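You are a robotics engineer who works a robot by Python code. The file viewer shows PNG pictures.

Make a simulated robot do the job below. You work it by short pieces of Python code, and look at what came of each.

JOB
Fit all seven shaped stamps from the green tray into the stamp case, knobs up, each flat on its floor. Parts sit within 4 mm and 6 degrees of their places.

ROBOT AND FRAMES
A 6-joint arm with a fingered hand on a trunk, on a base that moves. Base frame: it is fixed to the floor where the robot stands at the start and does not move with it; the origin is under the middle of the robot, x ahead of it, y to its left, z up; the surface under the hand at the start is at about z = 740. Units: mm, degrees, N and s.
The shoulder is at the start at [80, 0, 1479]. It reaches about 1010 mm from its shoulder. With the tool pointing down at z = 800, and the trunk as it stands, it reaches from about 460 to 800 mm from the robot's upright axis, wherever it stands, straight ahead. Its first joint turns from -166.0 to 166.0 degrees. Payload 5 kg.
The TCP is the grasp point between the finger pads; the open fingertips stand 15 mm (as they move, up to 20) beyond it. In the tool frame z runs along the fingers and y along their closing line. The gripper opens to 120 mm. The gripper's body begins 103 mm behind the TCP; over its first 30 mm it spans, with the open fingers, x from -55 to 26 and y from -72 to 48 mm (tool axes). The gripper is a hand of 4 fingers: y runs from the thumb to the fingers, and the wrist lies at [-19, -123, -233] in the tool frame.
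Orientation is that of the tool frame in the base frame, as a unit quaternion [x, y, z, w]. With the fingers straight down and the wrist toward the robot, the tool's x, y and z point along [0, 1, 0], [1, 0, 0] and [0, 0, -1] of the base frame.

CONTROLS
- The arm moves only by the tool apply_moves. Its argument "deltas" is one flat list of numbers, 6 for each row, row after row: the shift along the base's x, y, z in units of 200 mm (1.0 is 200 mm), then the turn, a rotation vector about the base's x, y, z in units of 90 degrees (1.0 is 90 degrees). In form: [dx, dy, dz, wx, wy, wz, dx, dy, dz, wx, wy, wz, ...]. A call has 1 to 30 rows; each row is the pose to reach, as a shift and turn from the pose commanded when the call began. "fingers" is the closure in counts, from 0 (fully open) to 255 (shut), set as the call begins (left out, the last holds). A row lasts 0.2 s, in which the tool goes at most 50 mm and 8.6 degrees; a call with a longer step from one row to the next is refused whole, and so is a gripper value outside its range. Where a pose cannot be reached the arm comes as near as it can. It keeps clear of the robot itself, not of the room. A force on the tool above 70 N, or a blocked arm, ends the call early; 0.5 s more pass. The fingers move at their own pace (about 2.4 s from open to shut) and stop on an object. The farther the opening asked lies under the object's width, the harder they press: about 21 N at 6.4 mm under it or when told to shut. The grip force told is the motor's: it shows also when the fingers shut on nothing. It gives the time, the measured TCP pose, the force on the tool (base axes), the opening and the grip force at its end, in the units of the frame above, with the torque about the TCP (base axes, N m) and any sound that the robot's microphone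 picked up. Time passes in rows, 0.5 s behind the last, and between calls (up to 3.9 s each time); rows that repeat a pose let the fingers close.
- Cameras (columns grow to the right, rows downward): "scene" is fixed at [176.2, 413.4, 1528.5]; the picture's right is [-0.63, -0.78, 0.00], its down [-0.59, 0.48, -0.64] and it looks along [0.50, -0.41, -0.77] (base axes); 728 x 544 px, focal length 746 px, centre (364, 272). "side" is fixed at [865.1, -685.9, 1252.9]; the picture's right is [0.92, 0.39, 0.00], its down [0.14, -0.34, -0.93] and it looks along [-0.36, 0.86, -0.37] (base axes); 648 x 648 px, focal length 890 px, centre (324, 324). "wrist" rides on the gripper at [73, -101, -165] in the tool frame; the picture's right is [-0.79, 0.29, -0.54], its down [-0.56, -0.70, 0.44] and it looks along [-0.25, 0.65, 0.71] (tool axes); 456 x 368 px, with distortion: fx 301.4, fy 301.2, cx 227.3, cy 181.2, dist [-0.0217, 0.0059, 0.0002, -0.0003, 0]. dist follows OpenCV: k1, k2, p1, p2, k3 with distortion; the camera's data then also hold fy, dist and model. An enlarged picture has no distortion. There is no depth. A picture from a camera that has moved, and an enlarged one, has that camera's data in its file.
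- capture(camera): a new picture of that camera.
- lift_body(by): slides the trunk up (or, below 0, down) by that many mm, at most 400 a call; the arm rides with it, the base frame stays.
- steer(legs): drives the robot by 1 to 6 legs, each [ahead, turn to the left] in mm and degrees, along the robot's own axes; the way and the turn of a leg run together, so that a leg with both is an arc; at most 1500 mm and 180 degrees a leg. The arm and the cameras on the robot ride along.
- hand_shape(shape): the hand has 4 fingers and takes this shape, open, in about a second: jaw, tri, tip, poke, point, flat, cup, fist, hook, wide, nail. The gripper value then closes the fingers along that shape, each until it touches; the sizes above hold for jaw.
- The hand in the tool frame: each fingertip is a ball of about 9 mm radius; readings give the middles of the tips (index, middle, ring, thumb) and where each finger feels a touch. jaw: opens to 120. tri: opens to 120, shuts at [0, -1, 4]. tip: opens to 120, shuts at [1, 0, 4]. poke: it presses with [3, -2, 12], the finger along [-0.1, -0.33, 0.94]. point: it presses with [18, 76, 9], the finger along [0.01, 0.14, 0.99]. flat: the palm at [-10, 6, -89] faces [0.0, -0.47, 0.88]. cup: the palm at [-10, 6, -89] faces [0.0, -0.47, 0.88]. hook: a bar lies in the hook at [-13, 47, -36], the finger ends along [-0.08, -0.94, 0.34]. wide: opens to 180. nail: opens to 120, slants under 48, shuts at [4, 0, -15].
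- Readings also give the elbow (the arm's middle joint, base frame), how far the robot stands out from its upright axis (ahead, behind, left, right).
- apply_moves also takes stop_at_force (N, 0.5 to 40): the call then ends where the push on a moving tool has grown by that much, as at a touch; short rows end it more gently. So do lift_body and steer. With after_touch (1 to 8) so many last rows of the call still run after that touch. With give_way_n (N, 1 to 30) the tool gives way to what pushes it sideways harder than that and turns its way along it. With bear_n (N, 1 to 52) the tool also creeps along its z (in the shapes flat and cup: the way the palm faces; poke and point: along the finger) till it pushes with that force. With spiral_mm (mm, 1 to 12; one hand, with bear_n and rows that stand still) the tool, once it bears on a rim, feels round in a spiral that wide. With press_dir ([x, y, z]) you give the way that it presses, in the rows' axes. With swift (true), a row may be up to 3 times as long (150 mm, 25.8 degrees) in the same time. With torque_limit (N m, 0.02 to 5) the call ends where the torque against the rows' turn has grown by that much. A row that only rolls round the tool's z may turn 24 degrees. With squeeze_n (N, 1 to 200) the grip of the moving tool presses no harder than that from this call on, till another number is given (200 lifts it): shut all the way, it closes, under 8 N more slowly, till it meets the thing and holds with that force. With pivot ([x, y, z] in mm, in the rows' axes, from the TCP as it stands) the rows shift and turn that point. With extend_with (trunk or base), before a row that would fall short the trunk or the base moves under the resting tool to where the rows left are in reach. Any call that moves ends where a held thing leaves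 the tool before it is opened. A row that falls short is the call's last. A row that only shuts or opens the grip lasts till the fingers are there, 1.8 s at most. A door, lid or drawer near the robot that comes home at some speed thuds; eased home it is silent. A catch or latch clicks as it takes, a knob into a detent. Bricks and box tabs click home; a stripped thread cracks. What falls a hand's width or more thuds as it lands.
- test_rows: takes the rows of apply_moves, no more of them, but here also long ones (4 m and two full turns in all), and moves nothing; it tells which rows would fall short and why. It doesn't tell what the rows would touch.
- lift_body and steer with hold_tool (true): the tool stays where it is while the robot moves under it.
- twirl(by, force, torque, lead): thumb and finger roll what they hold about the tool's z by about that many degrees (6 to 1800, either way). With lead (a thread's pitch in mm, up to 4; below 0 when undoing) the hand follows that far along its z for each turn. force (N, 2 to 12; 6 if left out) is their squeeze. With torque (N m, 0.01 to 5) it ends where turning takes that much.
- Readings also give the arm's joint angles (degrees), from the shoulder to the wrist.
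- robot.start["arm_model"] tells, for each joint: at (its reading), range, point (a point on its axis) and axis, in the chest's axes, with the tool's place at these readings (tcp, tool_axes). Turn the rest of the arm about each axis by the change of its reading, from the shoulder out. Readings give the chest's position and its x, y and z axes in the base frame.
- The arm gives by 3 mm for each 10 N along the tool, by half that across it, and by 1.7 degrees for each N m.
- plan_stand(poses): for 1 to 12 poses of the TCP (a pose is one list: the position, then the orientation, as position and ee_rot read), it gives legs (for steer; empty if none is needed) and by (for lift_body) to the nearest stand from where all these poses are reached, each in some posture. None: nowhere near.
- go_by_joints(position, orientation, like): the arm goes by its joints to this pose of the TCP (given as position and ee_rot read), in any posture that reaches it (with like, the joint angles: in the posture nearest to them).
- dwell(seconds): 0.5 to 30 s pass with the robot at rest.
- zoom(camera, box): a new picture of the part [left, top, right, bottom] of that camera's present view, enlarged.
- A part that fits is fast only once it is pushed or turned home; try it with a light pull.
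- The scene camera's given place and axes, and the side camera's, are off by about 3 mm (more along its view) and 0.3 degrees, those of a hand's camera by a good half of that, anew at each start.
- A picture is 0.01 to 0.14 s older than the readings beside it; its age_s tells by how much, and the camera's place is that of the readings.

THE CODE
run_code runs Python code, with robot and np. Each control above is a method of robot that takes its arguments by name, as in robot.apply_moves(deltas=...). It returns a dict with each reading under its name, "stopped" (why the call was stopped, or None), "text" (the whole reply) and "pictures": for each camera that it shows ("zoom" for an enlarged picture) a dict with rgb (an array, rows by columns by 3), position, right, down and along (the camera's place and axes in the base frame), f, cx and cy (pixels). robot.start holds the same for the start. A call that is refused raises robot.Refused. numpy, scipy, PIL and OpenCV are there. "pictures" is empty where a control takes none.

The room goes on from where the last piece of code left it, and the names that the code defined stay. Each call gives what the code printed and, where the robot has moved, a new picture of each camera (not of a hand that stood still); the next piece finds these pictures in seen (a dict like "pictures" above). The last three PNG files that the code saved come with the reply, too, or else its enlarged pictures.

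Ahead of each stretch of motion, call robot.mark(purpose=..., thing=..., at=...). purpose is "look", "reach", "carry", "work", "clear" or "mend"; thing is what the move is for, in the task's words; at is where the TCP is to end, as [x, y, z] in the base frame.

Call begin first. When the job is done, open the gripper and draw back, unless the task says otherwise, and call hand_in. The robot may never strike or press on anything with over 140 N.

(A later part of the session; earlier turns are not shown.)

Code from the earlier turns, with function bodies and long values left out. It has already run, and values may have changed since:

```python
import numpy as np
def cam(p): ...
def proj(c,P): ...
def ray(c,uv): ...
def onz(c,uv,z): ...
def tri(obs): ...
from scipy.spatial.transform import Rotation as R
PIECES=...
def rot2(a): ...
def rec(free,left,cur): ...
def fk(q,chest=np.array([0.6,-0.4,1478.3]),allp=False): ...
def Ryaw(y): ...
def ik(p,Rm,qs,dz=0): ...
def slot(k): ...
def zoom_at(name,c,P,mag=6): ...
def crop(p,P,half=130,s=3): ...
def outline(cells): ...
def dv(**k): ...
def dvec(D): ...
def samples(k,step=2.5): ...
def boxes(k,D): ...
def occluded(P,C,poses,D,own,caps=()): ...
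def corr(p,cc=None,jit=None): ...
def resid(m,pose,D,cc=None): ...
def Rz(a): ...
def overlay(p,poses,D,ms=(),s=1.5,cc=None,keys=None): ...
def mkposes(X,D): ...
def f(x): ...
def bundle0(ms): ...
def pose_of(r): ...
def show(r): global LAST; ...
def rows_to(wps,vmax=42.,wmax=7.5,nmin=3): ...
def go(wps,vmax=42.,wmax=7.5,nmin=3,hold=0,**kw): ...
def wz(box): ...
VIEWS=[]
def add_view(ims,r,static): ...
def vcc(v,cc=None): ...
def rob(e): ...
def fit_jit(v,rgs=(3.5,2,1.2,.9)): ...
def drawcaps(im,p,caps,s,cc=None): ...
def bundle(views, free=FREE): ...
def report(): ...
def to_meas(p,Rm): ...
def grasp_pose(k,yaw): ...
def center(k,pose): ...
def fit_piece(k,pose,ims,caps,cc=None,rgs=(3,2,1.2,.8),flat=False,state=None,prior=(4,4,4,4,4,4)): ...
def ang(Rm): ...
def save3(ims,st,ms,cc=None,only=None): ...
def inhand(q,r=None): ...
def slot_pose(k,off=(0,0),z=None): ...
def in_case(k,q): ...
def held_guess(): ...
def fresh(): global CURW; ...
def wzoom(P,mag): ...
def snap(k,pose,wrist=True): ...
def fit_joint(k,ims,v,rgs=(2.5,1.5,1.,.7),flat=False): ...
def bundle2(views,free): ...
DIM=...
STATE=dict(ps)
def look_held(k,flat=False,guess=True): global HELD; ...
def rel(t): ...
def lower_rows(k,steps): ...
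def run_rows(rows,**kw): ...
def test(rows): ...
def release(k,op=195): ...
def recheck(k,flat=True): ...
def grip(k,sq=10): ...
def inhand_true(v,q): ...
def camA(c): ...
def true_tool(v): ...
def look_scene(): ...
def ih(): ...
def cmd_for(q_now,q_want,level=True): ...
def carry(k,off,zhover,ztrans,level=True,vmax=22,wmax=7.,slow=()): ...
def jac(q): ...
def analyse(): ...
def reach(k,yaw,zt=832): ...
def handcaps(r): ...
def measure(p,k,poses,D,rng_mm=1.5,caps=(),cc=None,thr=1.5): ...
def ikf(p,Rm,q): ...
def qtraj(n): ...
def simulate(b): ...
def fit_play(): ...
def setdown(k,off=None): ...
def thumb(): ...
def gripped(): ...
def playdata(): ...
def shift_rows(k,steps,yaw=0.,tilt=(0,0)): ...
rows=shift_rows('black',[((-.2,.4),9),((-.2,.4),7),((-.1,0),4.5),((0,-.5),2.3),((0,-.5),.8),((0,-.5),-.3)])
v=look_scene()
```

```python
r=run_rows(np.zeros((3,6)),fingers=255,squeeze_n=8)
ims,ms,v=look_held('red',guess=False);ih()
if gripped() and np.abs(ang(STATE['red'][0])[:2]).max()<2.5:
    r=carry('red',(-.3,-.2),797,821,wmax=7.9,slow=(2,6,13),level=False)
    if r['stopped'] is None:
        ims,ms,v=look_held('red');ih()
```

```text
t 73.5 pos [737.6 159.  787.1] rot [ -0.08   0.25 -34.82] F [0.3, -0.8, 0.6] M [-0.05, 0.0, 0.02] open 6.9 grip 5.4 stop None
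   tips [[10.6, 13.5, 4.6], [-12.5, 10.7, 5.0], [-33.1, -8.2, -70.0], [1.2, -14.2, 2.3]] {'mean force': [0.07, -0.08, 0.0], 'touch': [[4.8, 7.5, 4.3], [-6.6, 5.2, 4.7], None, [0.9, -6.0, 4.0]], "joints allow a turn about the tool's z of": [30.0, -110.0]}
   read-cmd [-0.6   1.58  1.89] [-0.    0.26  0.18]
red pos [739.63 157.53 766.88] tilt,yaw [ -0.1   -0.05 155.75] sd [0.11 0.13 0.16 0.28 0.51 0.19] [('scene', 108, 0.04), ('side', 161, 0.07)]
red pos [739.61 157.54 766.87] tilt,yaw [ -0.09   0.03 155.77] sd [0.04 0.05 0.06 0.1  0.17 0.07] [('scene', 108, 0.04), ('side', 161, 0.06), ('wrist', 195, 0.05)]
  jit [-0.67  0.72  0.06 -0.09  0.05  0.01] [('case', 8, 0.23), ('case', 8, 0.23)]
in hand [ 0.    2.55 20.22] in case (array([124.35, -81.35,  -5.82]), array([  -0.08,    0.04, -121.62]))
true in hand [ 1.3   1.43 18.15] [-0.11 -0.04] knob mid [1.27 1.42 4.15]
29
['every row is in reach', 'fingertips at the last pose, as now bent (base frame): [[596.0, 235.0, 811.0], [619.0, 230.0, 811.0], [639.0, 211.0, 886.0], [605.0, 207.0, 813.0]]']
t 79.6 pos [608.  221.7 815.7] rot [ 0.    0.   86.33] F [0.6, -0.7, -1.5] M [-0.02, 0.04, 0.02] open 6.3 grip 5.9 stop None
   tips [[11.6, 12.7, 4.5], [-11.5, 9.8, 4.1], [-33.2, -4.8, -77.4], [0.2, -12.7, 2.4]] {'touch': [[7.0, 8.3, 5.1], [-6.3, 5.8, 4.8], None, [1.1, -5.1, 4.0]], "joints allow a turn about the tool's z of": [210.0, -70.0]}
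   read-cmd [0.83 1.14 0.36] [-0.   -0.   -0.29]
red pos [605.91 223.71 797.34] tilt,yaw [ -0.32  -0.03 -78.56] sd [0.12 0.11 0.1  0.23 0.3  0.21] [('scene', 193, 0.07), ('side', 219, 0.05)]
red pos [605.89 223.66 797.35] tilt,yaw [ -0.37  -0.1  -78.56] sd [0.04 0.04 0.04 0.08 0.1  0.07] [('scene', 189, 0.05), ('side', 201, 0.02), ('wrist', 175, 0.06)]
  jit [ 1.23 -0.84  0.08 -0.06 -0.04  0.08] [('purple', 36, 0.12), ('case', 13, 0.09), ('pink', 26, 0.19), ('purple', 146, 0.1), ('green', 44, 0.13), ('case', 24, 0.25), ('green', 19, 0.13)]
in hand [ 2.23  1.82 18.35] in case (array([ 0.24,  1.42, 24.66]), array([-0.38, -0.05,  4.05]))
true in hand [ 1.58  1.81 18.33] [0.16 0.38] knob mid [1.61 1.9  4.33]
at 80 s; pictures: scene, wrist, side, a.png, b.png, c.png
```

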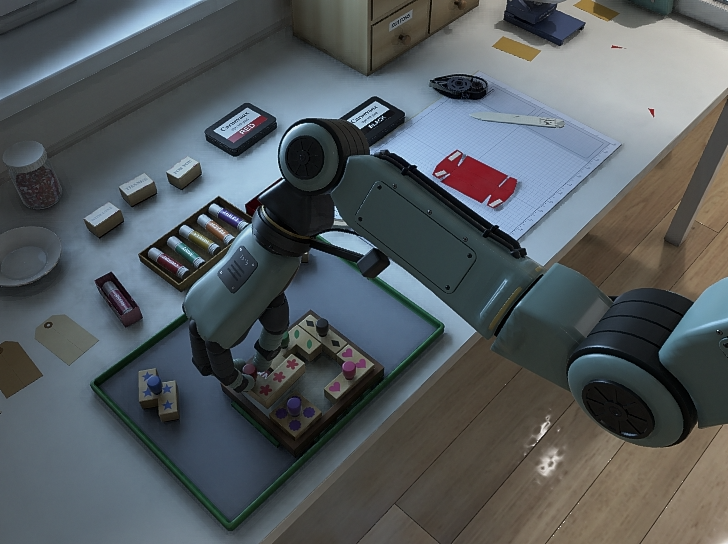

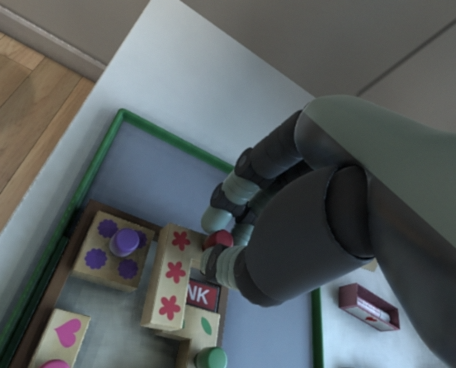

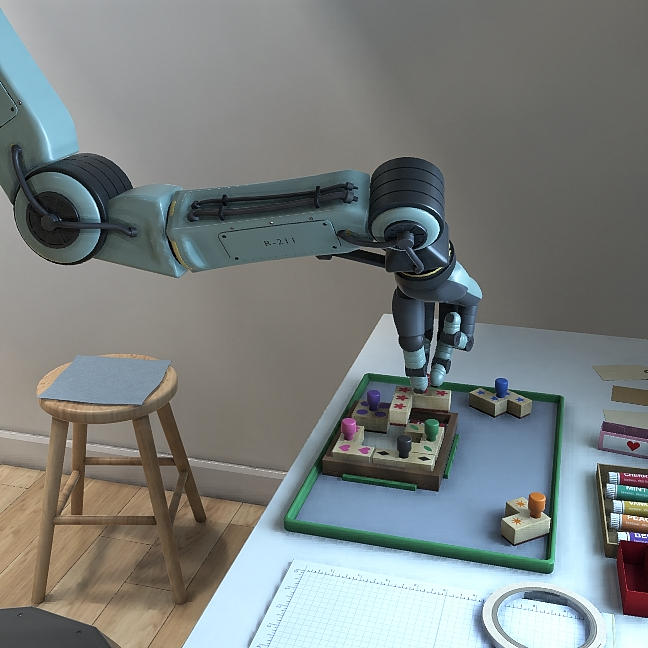

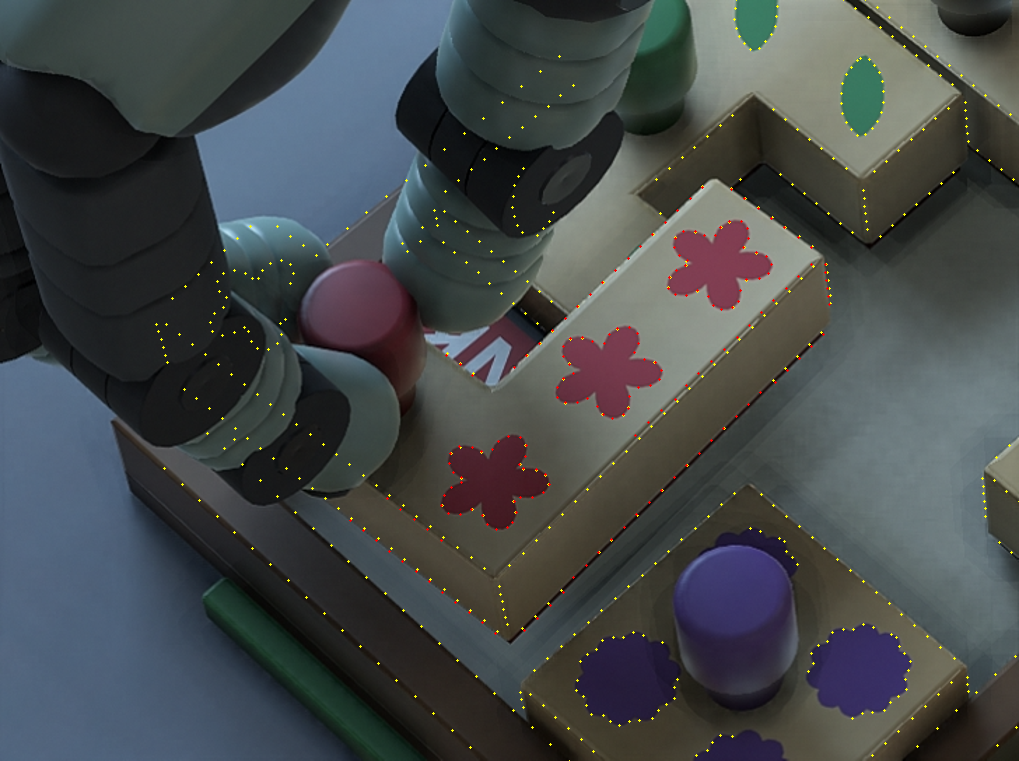

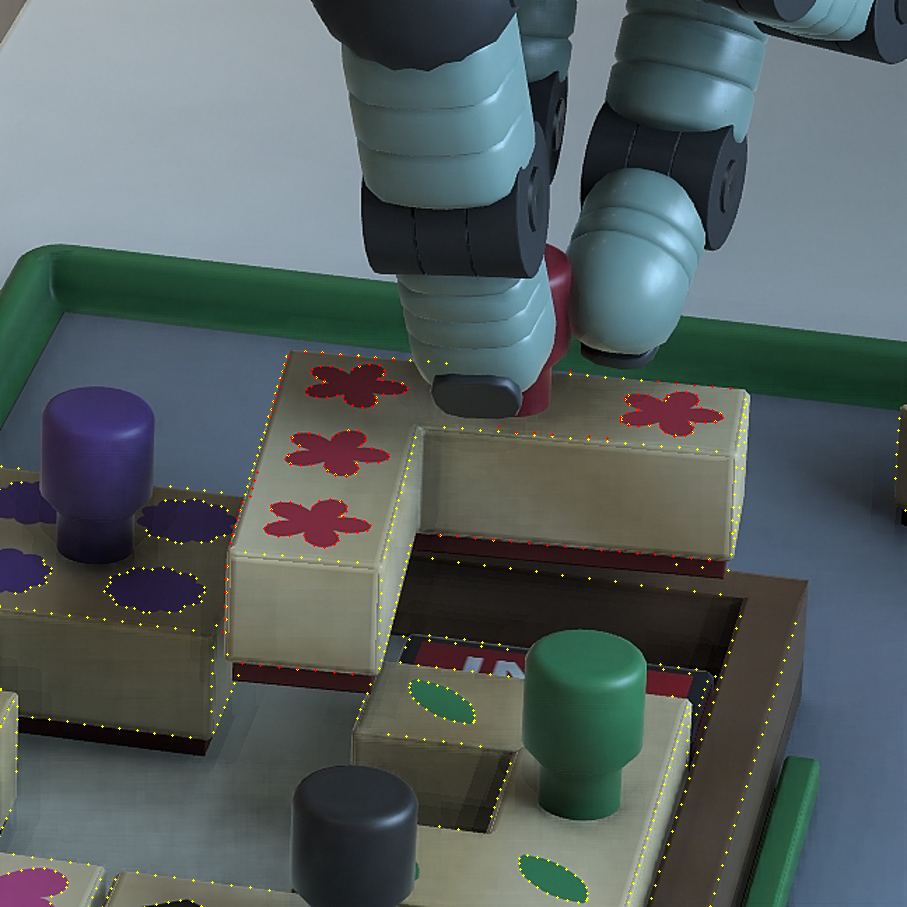

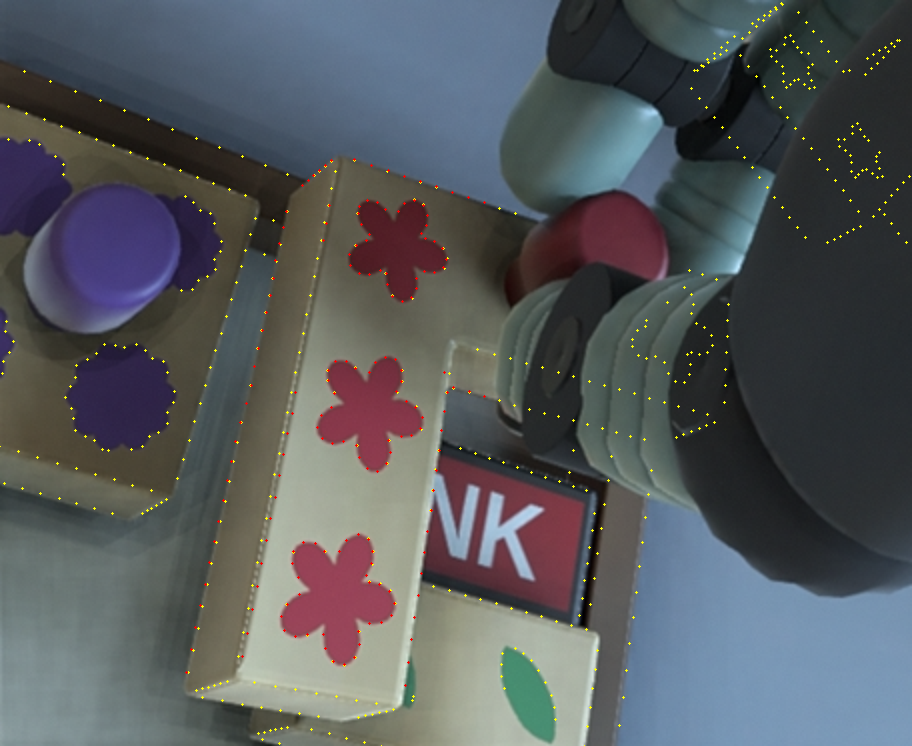

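```python
INCASE=['purple','pink','green','black']
def boundary(k):
    V,O,N,cv=outline(PIECES[k]['cells']);V=(V-PIECES[k]['knob'])*22-O*DIM['g']
    return np.concatenate([np.linspace(V[a],V[(a+1)%len(V)],60) for a in range(len(V))])
def gaps(k,q):
    b=boundary(k);P=np.c_[b,np.full(len(b),-17.)]@q[0].T+q[1];out={}
    for a in INCASE+['case']:
        if a==k:continue
        L=(P-STATE[a][1])@STATE[a][0];bx=boxes(a,dict(DIM,gi=.5))
        ds=[]
        for lo,hi in bx:
            d=np.maximum(np.array(lo[:2])-L[:,:2],L[:,:2]-np.array(hi[:2]))
            ds.append((np.linalg.norm(np.maximum(d,0),axis=1)+np.minimum(d.max(1),0)).min())
        if a=='case': out.update({n:d for n,d in zip(['w-x','w+x','w-y','w+y','ink'],ds)})
        else: out[a]=min(ds)
    return {a:round(float(d),2) for a,d in out.items() if d<4}
from scipy.optimize import minimize
def best(k):
    def f(x):
        q=slot_pose(k,x[:2]);q=(Rz(x[2])@q[0],q[1]);g=np.array(list(gaps_raw(k,q)))
        return np.log(np.exp(-g*4).sum())/4
    r=minimize(f,np.zeros(3),method='Nelder-Mead',options=dict(initial_simplex=np.r_[np.zeros((1,3)),np.eye(3)*.5],xatol=.03))
    q=slot_pose(k,r.x[:2]);print('best',r.x.round(2),gaps(k,(Rz(r.x[2])@q[0],q[1])));return r.x
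def gaps_raw(k,q): return gaps(k,q).values()
x=best('red');print(gaps('red',STATE['red']))
o,a=in_case('red',STATE['red'])
dy=x[2]-a[2]
rows=np.array([shift_rows('red',[(o[:2]+(x[:2]-o[:2])*s,h)]*2,yaw=dy*s)[1] for s,h in ((.25,24.4),(.55,23.8),(.85,23),(1,22),(1,20.8))])
print(rows.round(2))
r=run_rows(rows,stop_at_force=2.5)
ims,ms,v=look_held('red');ih();print(gaps('red',STATE['red']))
```

```text
best [-0.53  0.06  0.  ] {'purple': 0.99, 'green': 1.02, 'w+x': 1.6, 'w+y': 1.01, 'ink': 1.0}
{'purple': 1.43, 'green': -3.31, 'w+x': 0.15, 'w+y': -2.52, 'ink': -1.6}
[[-0.18 -0.39 -0.26  0.    0.   -1.01]
 [-0.4  -0.85 -0.86  0.    0.   -2.23]
 [-0.62 -1.32 -1.66  0.    0.   -3.44]
 [-0.72 -1.55 -2.66  0.    0.   -4.05]
 [-0.72 -1.55 -3.86  0.    0.   -4.05]]
t 81.0 pos [606.5 220.2 812.7] rot [ 0.09 -0.09 82.55] F [-0.2, -0.4, -0.3] M [0.02, -0.02, -0.02] open 6.3 grip 5.5 stop None
   tips [[11.6, 12.7, 4.5], [-11.5, 9.8, 4.1], [-33.2, -4.8, -77.4], [0.2, -12.7, 2.4]] {'touch': [[7.4, 7.9, 4.9], [-6.0, 5.9, 3.9], None, [0.8, -4.6, 3.8]], "joints allow a turn about the tool's z of": [210.0, -70.0]}
   read-cmd [0.06 1.18 1.22] [ 0.11 -0.01 -0.02]
red pos [604.36 222.05 793.7 ] tilt,yaw [ -0.3   -0.02 -82.3 ] sd [0.11 0.11 0.1  0.22 0.28 0.21] [('scene', 190, 0.06), ('side', 218, 0.03)]
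red pos [604.34 222.02 793.72] tilt,yaw [ -0.29  -0.   -82.29] sd [0.04 0.04 0.04 0.08 0.1  0.07] [('scene', 189, 0.04), ('side', 209, 0.02), ('wrist', 175, 0.05)]
  jit [-0.39  0.09  0.98 -0.1  -0.    0.1 ] [('purple', 37, 0.11), ('case', 12, 0.06), ('pink', 32, 0.14), ('purple', 146, 0.1), ('green', 52, 0.12), ('case', 23, 0.23), ('green', 21, 0.08)]
in hand [ 2.37  1.49 18.99] in case (array([-1.5 , -0.  , 21.02]), array([-0.29,  0.03,  0.32]))
true in hand [ 1.56  1.85 18.48] [0.06 0.37] knob mid [1.57 1.94 4.48]
{'purple': 0.2, 'green': 1.81, 'w+x': 2.52, 'w+y': 0.98, 'ink': 0.8}
at 81 s; pictures: scene, wrist, side, a.png, b.png, c.png
```

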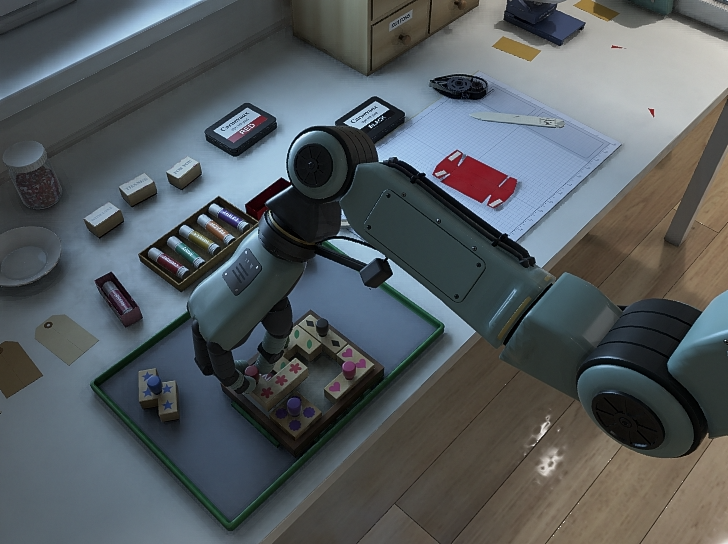

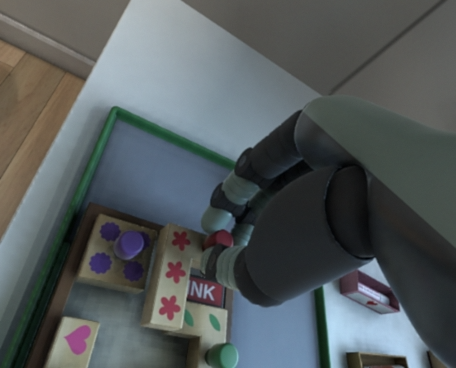

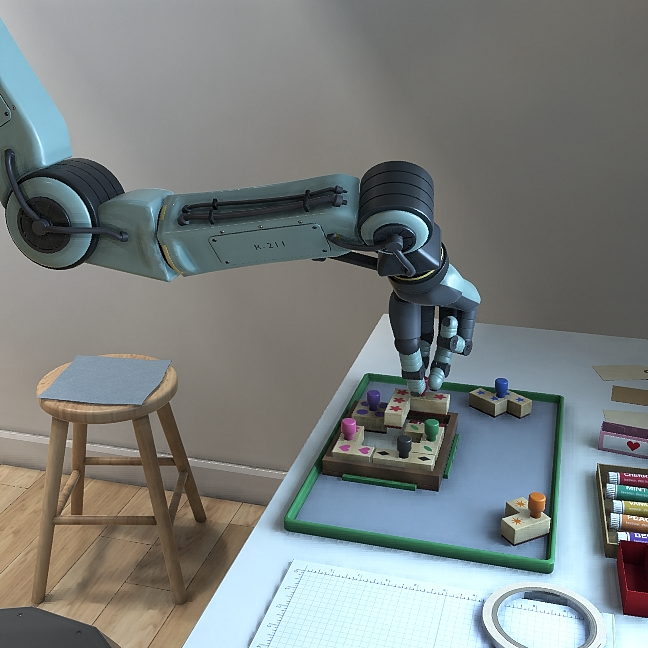

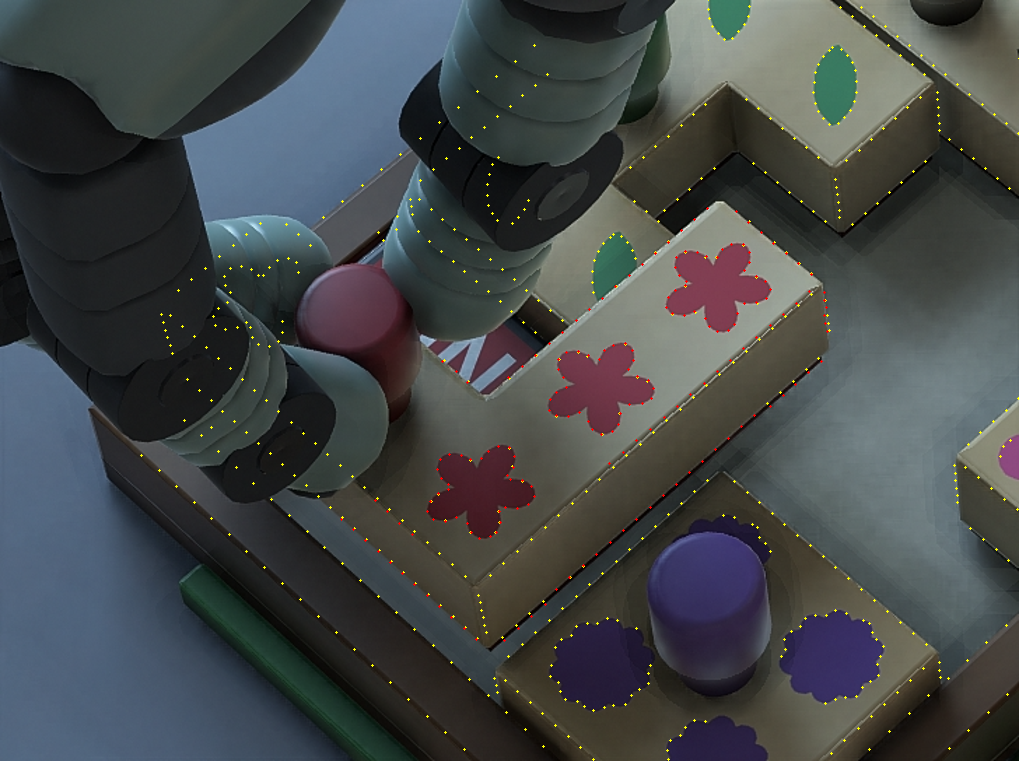

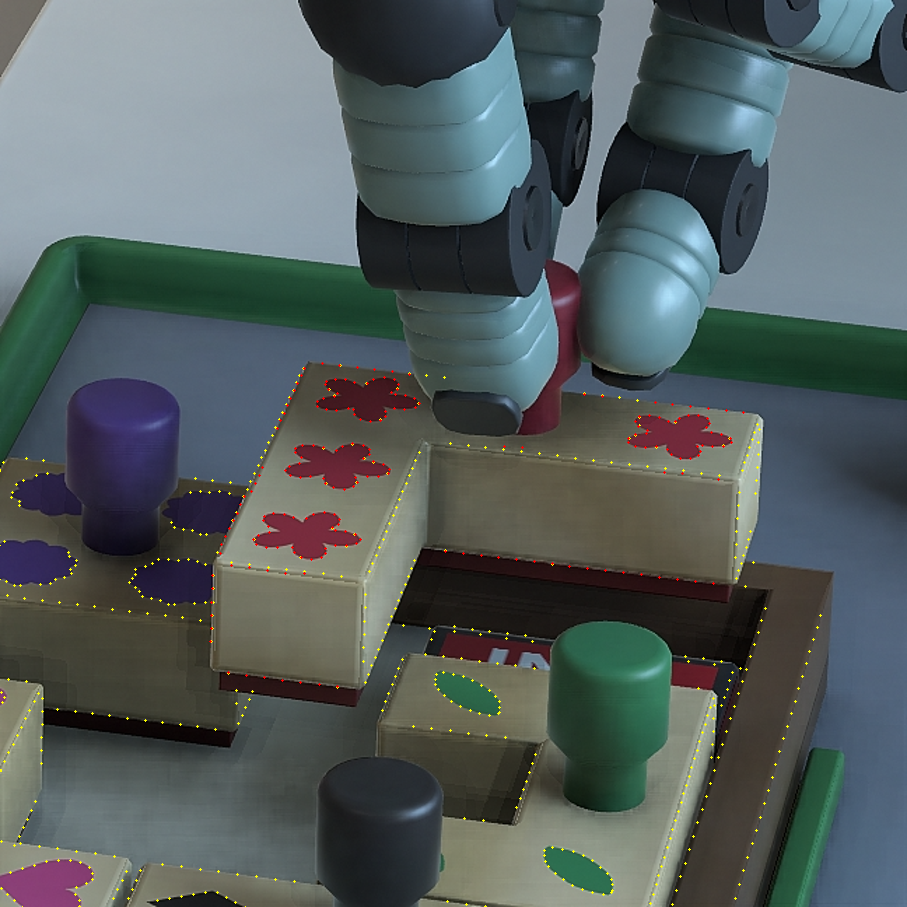

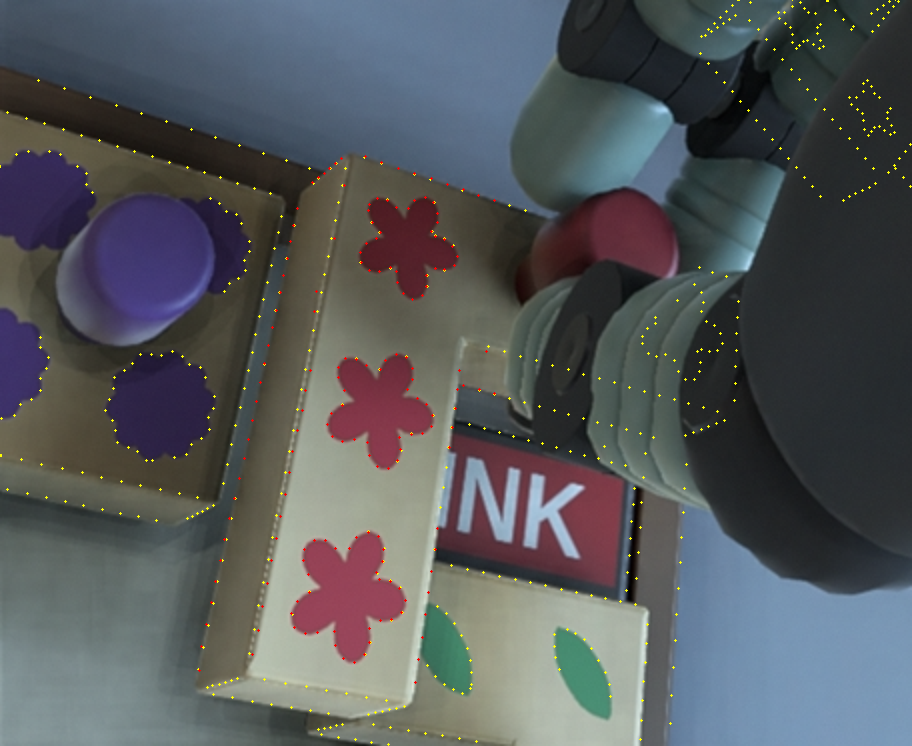

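```python
rows=shift_rows('red',[((-.6,0),20),((-.6,0),18.9),((-.6,0),17.8)])
r=run_rows(rows,stop_at_force=2.5)
ims,ms,v=look_held('red');ih();g=gaps('red',STATE['red']);print(g)
if r['stopped'] is None and min(g['purple'],g['green'])>.55:
    o,a=in_case('red',STATE['red'])
    t=np.where(np.abs(o[:2]-[-.4,0])>.4,[-.4,0],o[:2])
    rows=shift_rows('red',[(o[:2],16.3),(o[:2],14.7),(t,13),(t,11)])
    r=run_rows(rows,stop_at_force=2.5)
    ims,ms,v=look_held('red');ih();g=gaps('red',STATE['red']);print(g)
```

```text
t 81.9 pos [606.4 218.3 809.6] rot [ 0.09 -0.09 82.55] F [0.1, 0.8, -0.4] M [0.02, 0.04, 0.0] open 6.3 grip 5.5 stop None
   tips [[11.6, 12.7, 4.5], [-11.5, 9.8, 4.1], [-33.2, -4.8, -77.4], [0.2, -12.7, 2.4]] {'touch': [[7.0, 7.9, 4.7], [-5.2, 5.5, 5.5], None, [1.9, -4.8, 4.3]], "joints allow a turn about the tool's z of": [200.0, -70.0]}
   read-cmd [-0.94 -0.83  1.34] [ 0.11 -0.01 -0.02]
red pos [605.66 221.66 789.71] tilt,yaw [ -0.29  -0.04 -82.24] sd [0.12 0.11 0.11 0.23 0.3  0.22] [('scene', 190, 0.1), ('side', 211, 0.06)]
red pos [605.66 221.6  789.74] tilt,yaw [ -0.29  -0.08 -82.26] sd [0.04 0.04 0.04 0.08 0.1  0.08] [('scene', 189, 0.07), ('side', 208, 0.06), ('wrist', 176, 0.04)]
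  jit [ 0.85  0.2  -0.57 -0.13  0.04  0.02] [('purple', 39, 0.06), ('case', 12, 0.12), ('pink', 33, 0.15), ('purple', 147, 0.14), ('green', 45, 0.1), ('case', 20, 0.26), ('green', 12, 0.06)]
in hand [ 1.16  3.14 19.86] in case (array([-0.25, -0.59, 17.05]), array([-0.3 , -0.04,  0.35]))
true in hand [ 1.6   1.76 18.18] [0.1  0.29] knob mid [1.63 1.83 4.18]
{'purple': 1.48, 'green': 0.52, 'w+x': 1.24, 'w+y': 1.55, 'ink': 0.2}
at 82 s; pictures: scene, wrist, side, a.png, b.png, c.png
```

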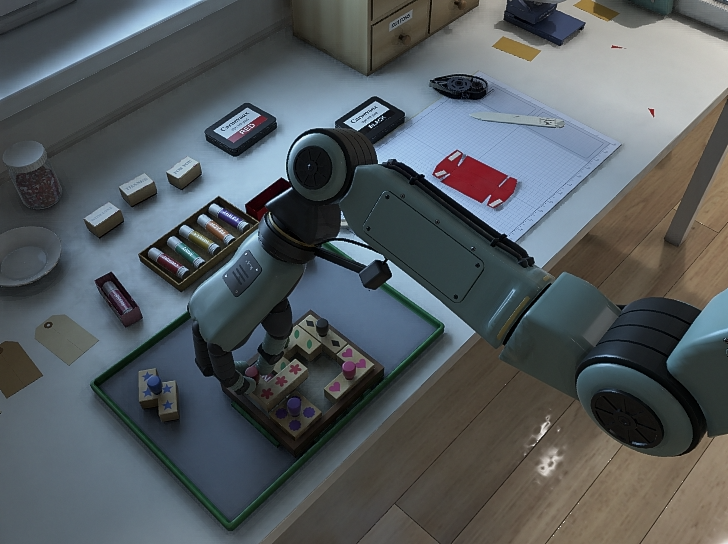

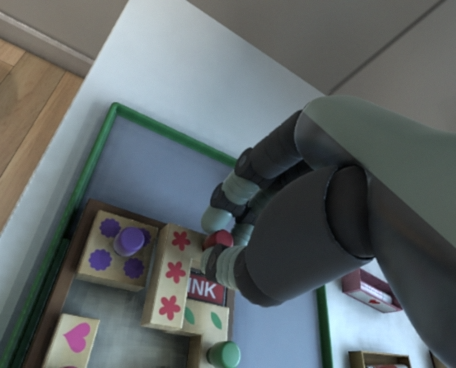

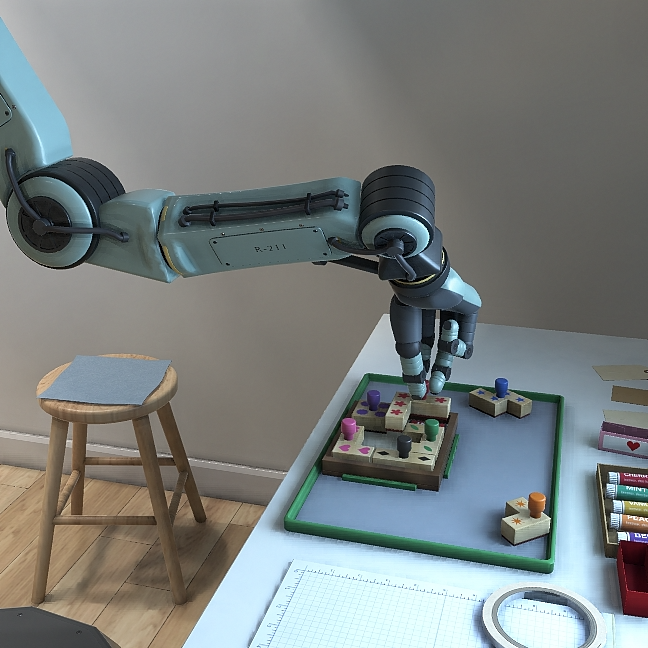

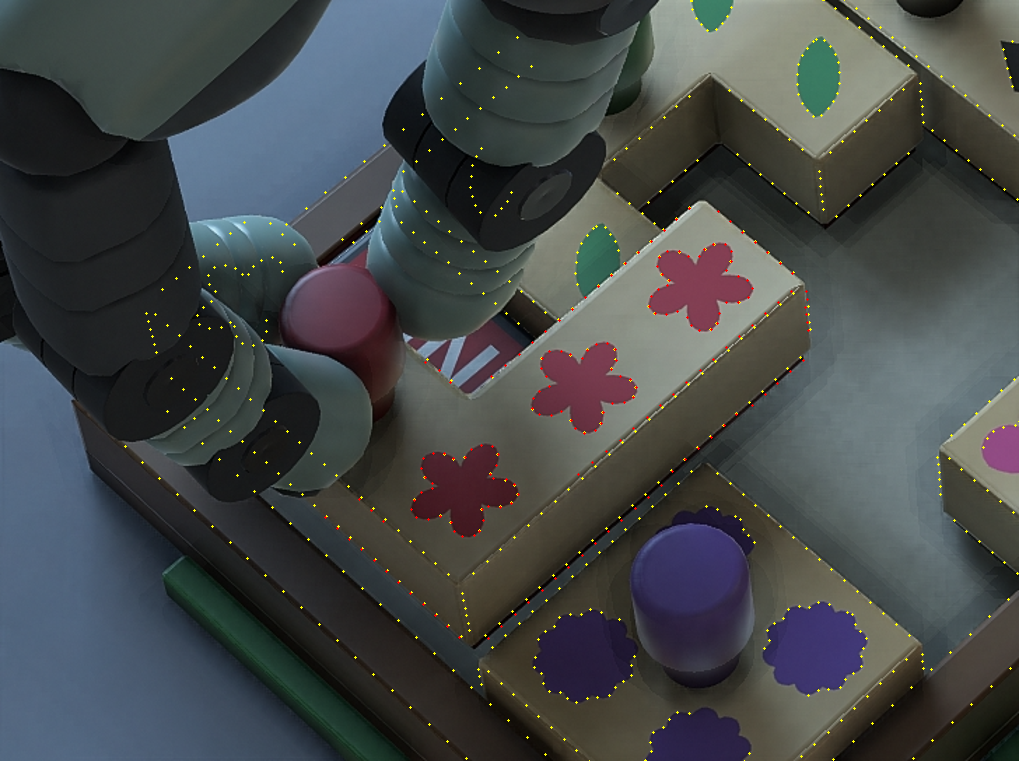

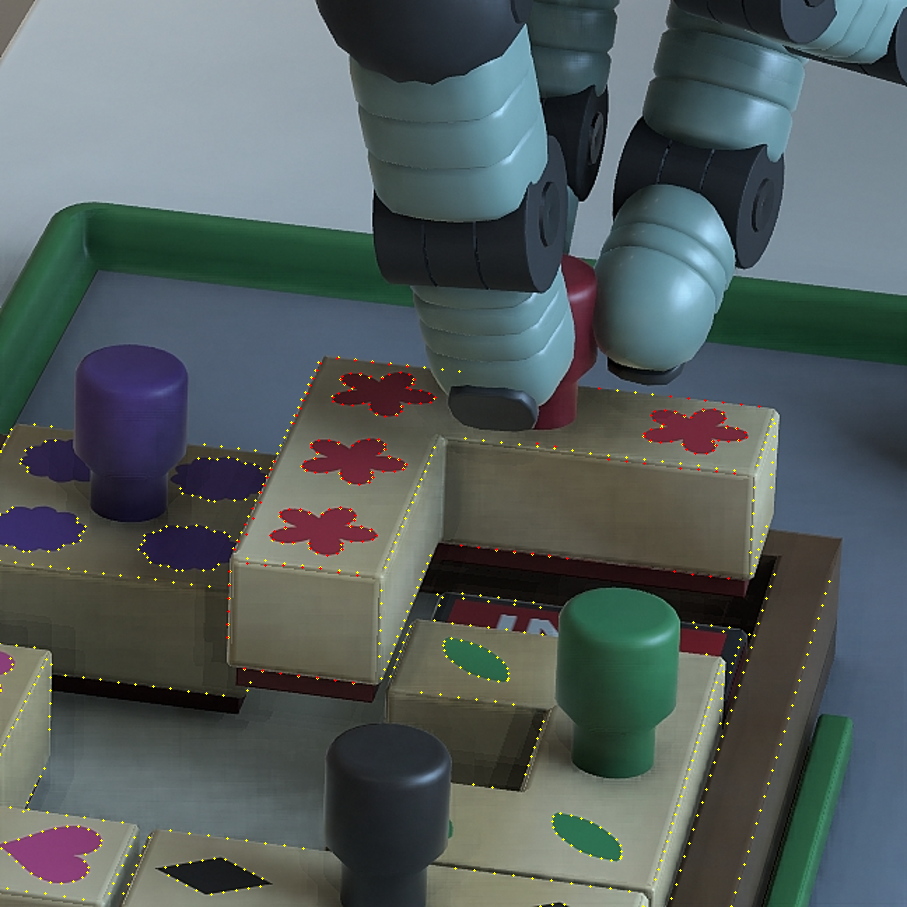

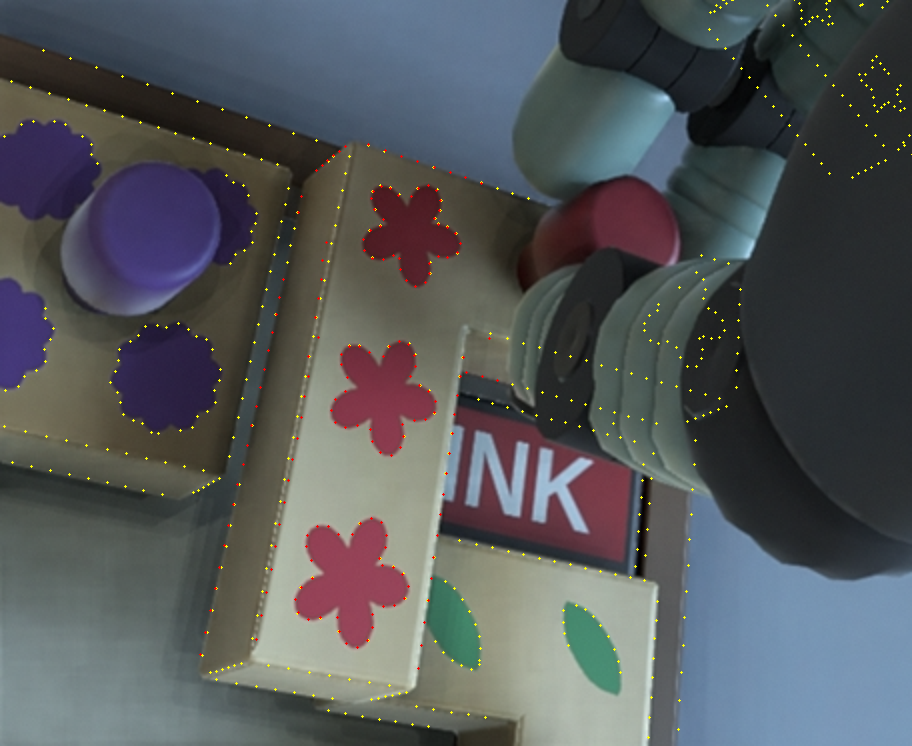

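```python
rows=shift_rows('red',[((-.3,-.2),15.7),((-.3,.1),14.3),((-.3,.1),12.8),((-.3,.1),11.2)])
r=run_rows(rows,stop_at_force=2.5)
ims,ms,v=look_held('red');ih();g=gaps('red',STATE['red']);print(g)
```

```text
t 83.1 pos [606.8 220.6 802.8] rot [ 0.09 -0.09 82.55] F [0.7, 0.0, -0.8] M [0.0, 0.02, 0.0] open 6.3 grip 5.8 stop None
   tips [[11.6, 12.7, 4.5], [-11.5, 9.8, 4.1], [-33.2, -4.8, -77.4], [0.2, -12.7, 2.4]] {'touch': [[6.3, 8.3, 4.9], [-5.9, 6.0, 5.1], None, [0.9, -5.4, 4.2]], "joints allow a turn about the tool's z of": [200.0, -60.0]}
   read-cmd [-0.4   0.79  0.39] [ 0.11 -0.01 -0.02]
red pos [605.76 222.98 783.77] tilt,yaw [ -0.33  -0.05 -82.27] sd [0.12 0.12 0.11 0.23 0.3  0.22] [('scene', 172, 0.08), ('side', 211, 0.03)]
red pos [605.73 222.95 783.79] tilt,yaw [ -0.33  -0.04 -82.22] sd [0.04 0.04 0.04 0.08 0.11 0.07] [('scene', 169, 0.06), ('side', 208, 0.03), ('wrist', 160, 0.05)]
  jit [-0.4   0.32  1.95 -0.08  0.06  0.01] [('purple', 39, 0.06), ('case', 12, 0.06), ('pink', 32, 0.09), ('purple', 146, 0.13), ('green', 46, 0.07), ('case', 20, 0.24), ('green', 11, 0.04)]
in hand [ 1.36  2.15 19.02] in case (array([-0.  ,  0.74, 11.09]), array([-0.34,  0.  ,  0.39]))
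true in hand [ 1.58  1.84 18.44] [-0.03  0.33] knob mid [1.57 1.92 4.44]
{'purple': 1.74, 'green': 0.26, 'w+x': 1.0, 'w+y': 0.21, 'ink': 0.7}
at 83 s; pictures: scene, wrist, side, a.png, b.png, c.png
```

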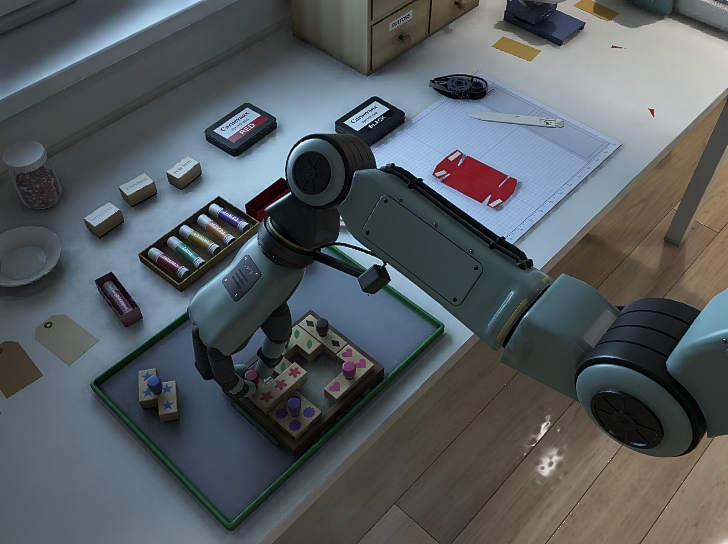

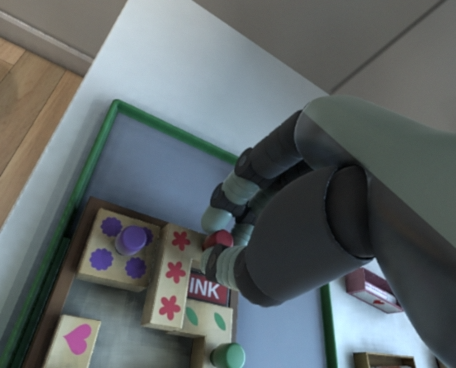

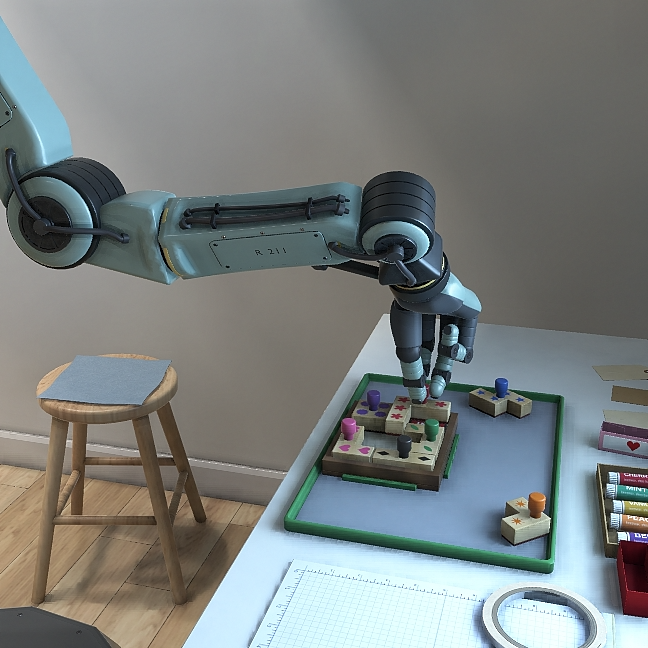

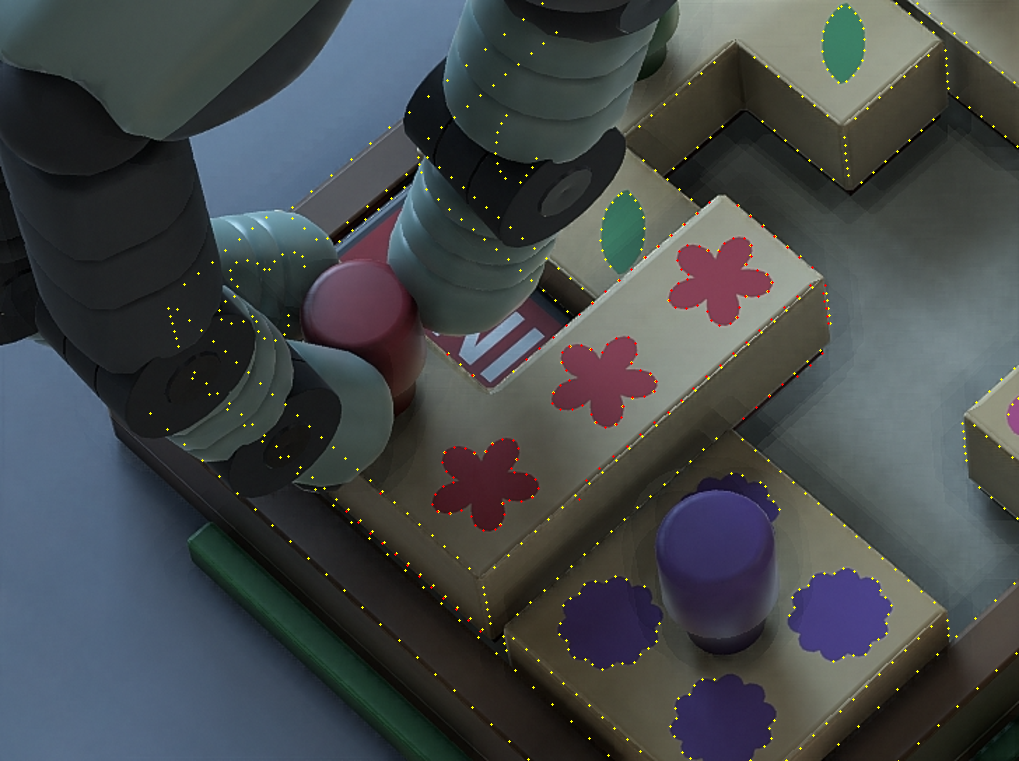

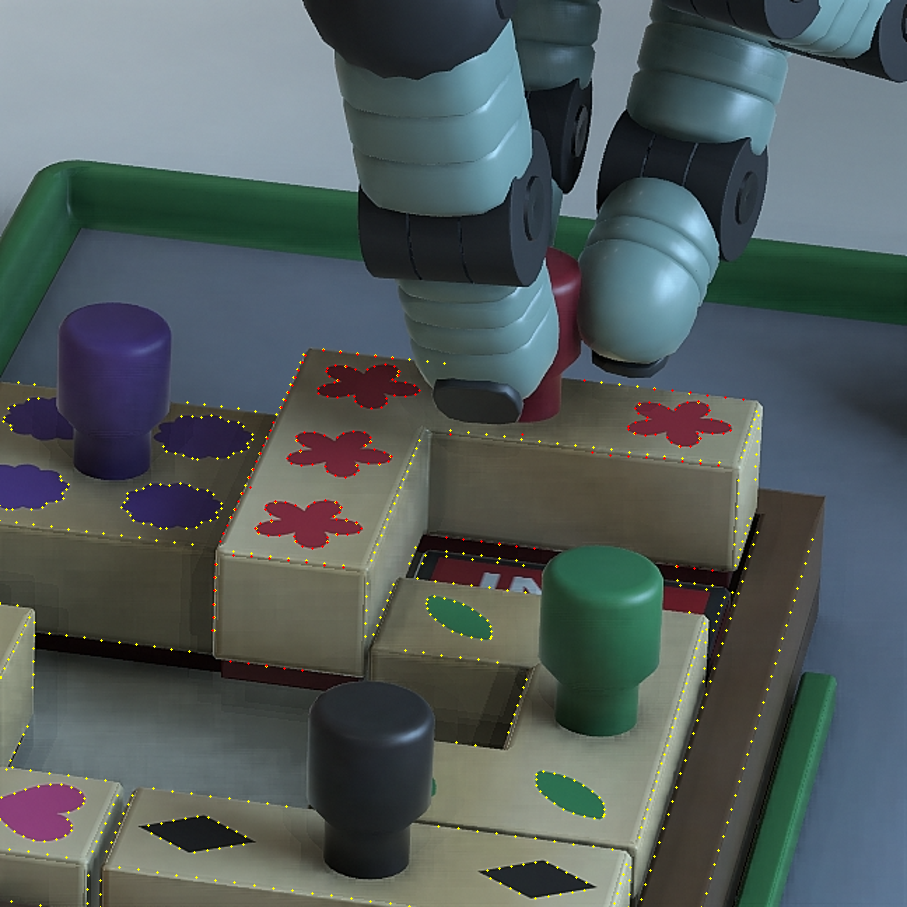

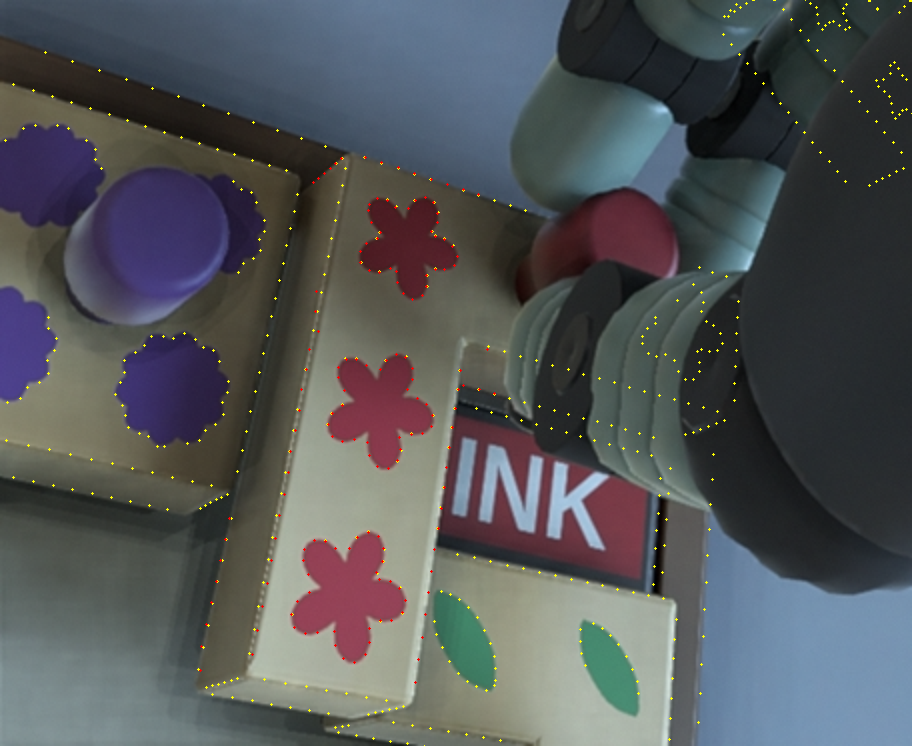

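```python
rows=shift_rows('red',[((-.1,.3),10.4),((-.1,.3),9),((-.1,.3),7),((-.1,.3),4.6),((-.1,.3),2.4),((-.1,.3),.8),((-.1,.3),-.3)])
r=run_rows(rows,stop_at_force=2.5)
ims,ms,v=look_held('red');ih();g=gaps('red',STATE['red']);print(g)
```

```text
t 84.8 pos [606.4 218.1 790.8] rot [ 0.09 -0.09 82.55] F [0.2, -0.8, 0.7] M [0.02, -0.01, 0.01] open 6.4 grip 5.4 stop None
   tips [[11.6, 12.7, 4.5], [-11.5, 9.8, 4.1], [-33.2, -4.8, -77.4], [0.2, -12.7, 2.4]] {'touch': [[6.6, 6.5, 4.8], [-6.3, 5.9, 4.6], None, [1.3, -5.0, 3.8]], "joints allow a turn about the tool's z of": [200.0, -60.0]}
   read-cmd [-0.76 -1.26 -0.22] [ 0.11 -0.01 -0.02]
red pos [605.69 222.25 772.83] tilt,yaw [ -0.14   0.02 -82.23] sd [0.13 0.12 0.12 0.24 0.33 0.23] [('scene', 166, 0.04), ('side', 185, 0.03)]
red pos [605.7  222.23 772.84] tilt,yaw [ -0.13   0.02 -82.25] sd [0.04 0.04 0.04 0.09 0.11 0.08] [('scene', 170, 0.04), ('side', 178, 0.03), ('wrist', 158, 0.04)]
  jit [ 0.14  0.6   0.38 -0.11  0.08  0.07] [('purple', 43, 0.09), ('case', 16, 0.05), ('pink', 32, 0.13), ('purple', 144, 0.1), ('green', 37, 0.1), ('case', 22, 0.19), ('green', 12, 0.07)]
in hand [ 1.23  3.97 17.97] in case (array([-0.12,  0.03,  0.14]), array([-0.12,  0.03,  0.36]))
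true in hand [ 1.6   1.8  18.26] [-0.08  0.2 ] knob mid [1.58 1.85 4.26]
{'purple': 1.58, 'green': 0.42, 'w+x': 1.14, 'w+y': 0.87, 'ink': 0.85}
at 85 s; pictures: scene, wrist, side, a.png, b.png, c.png
```

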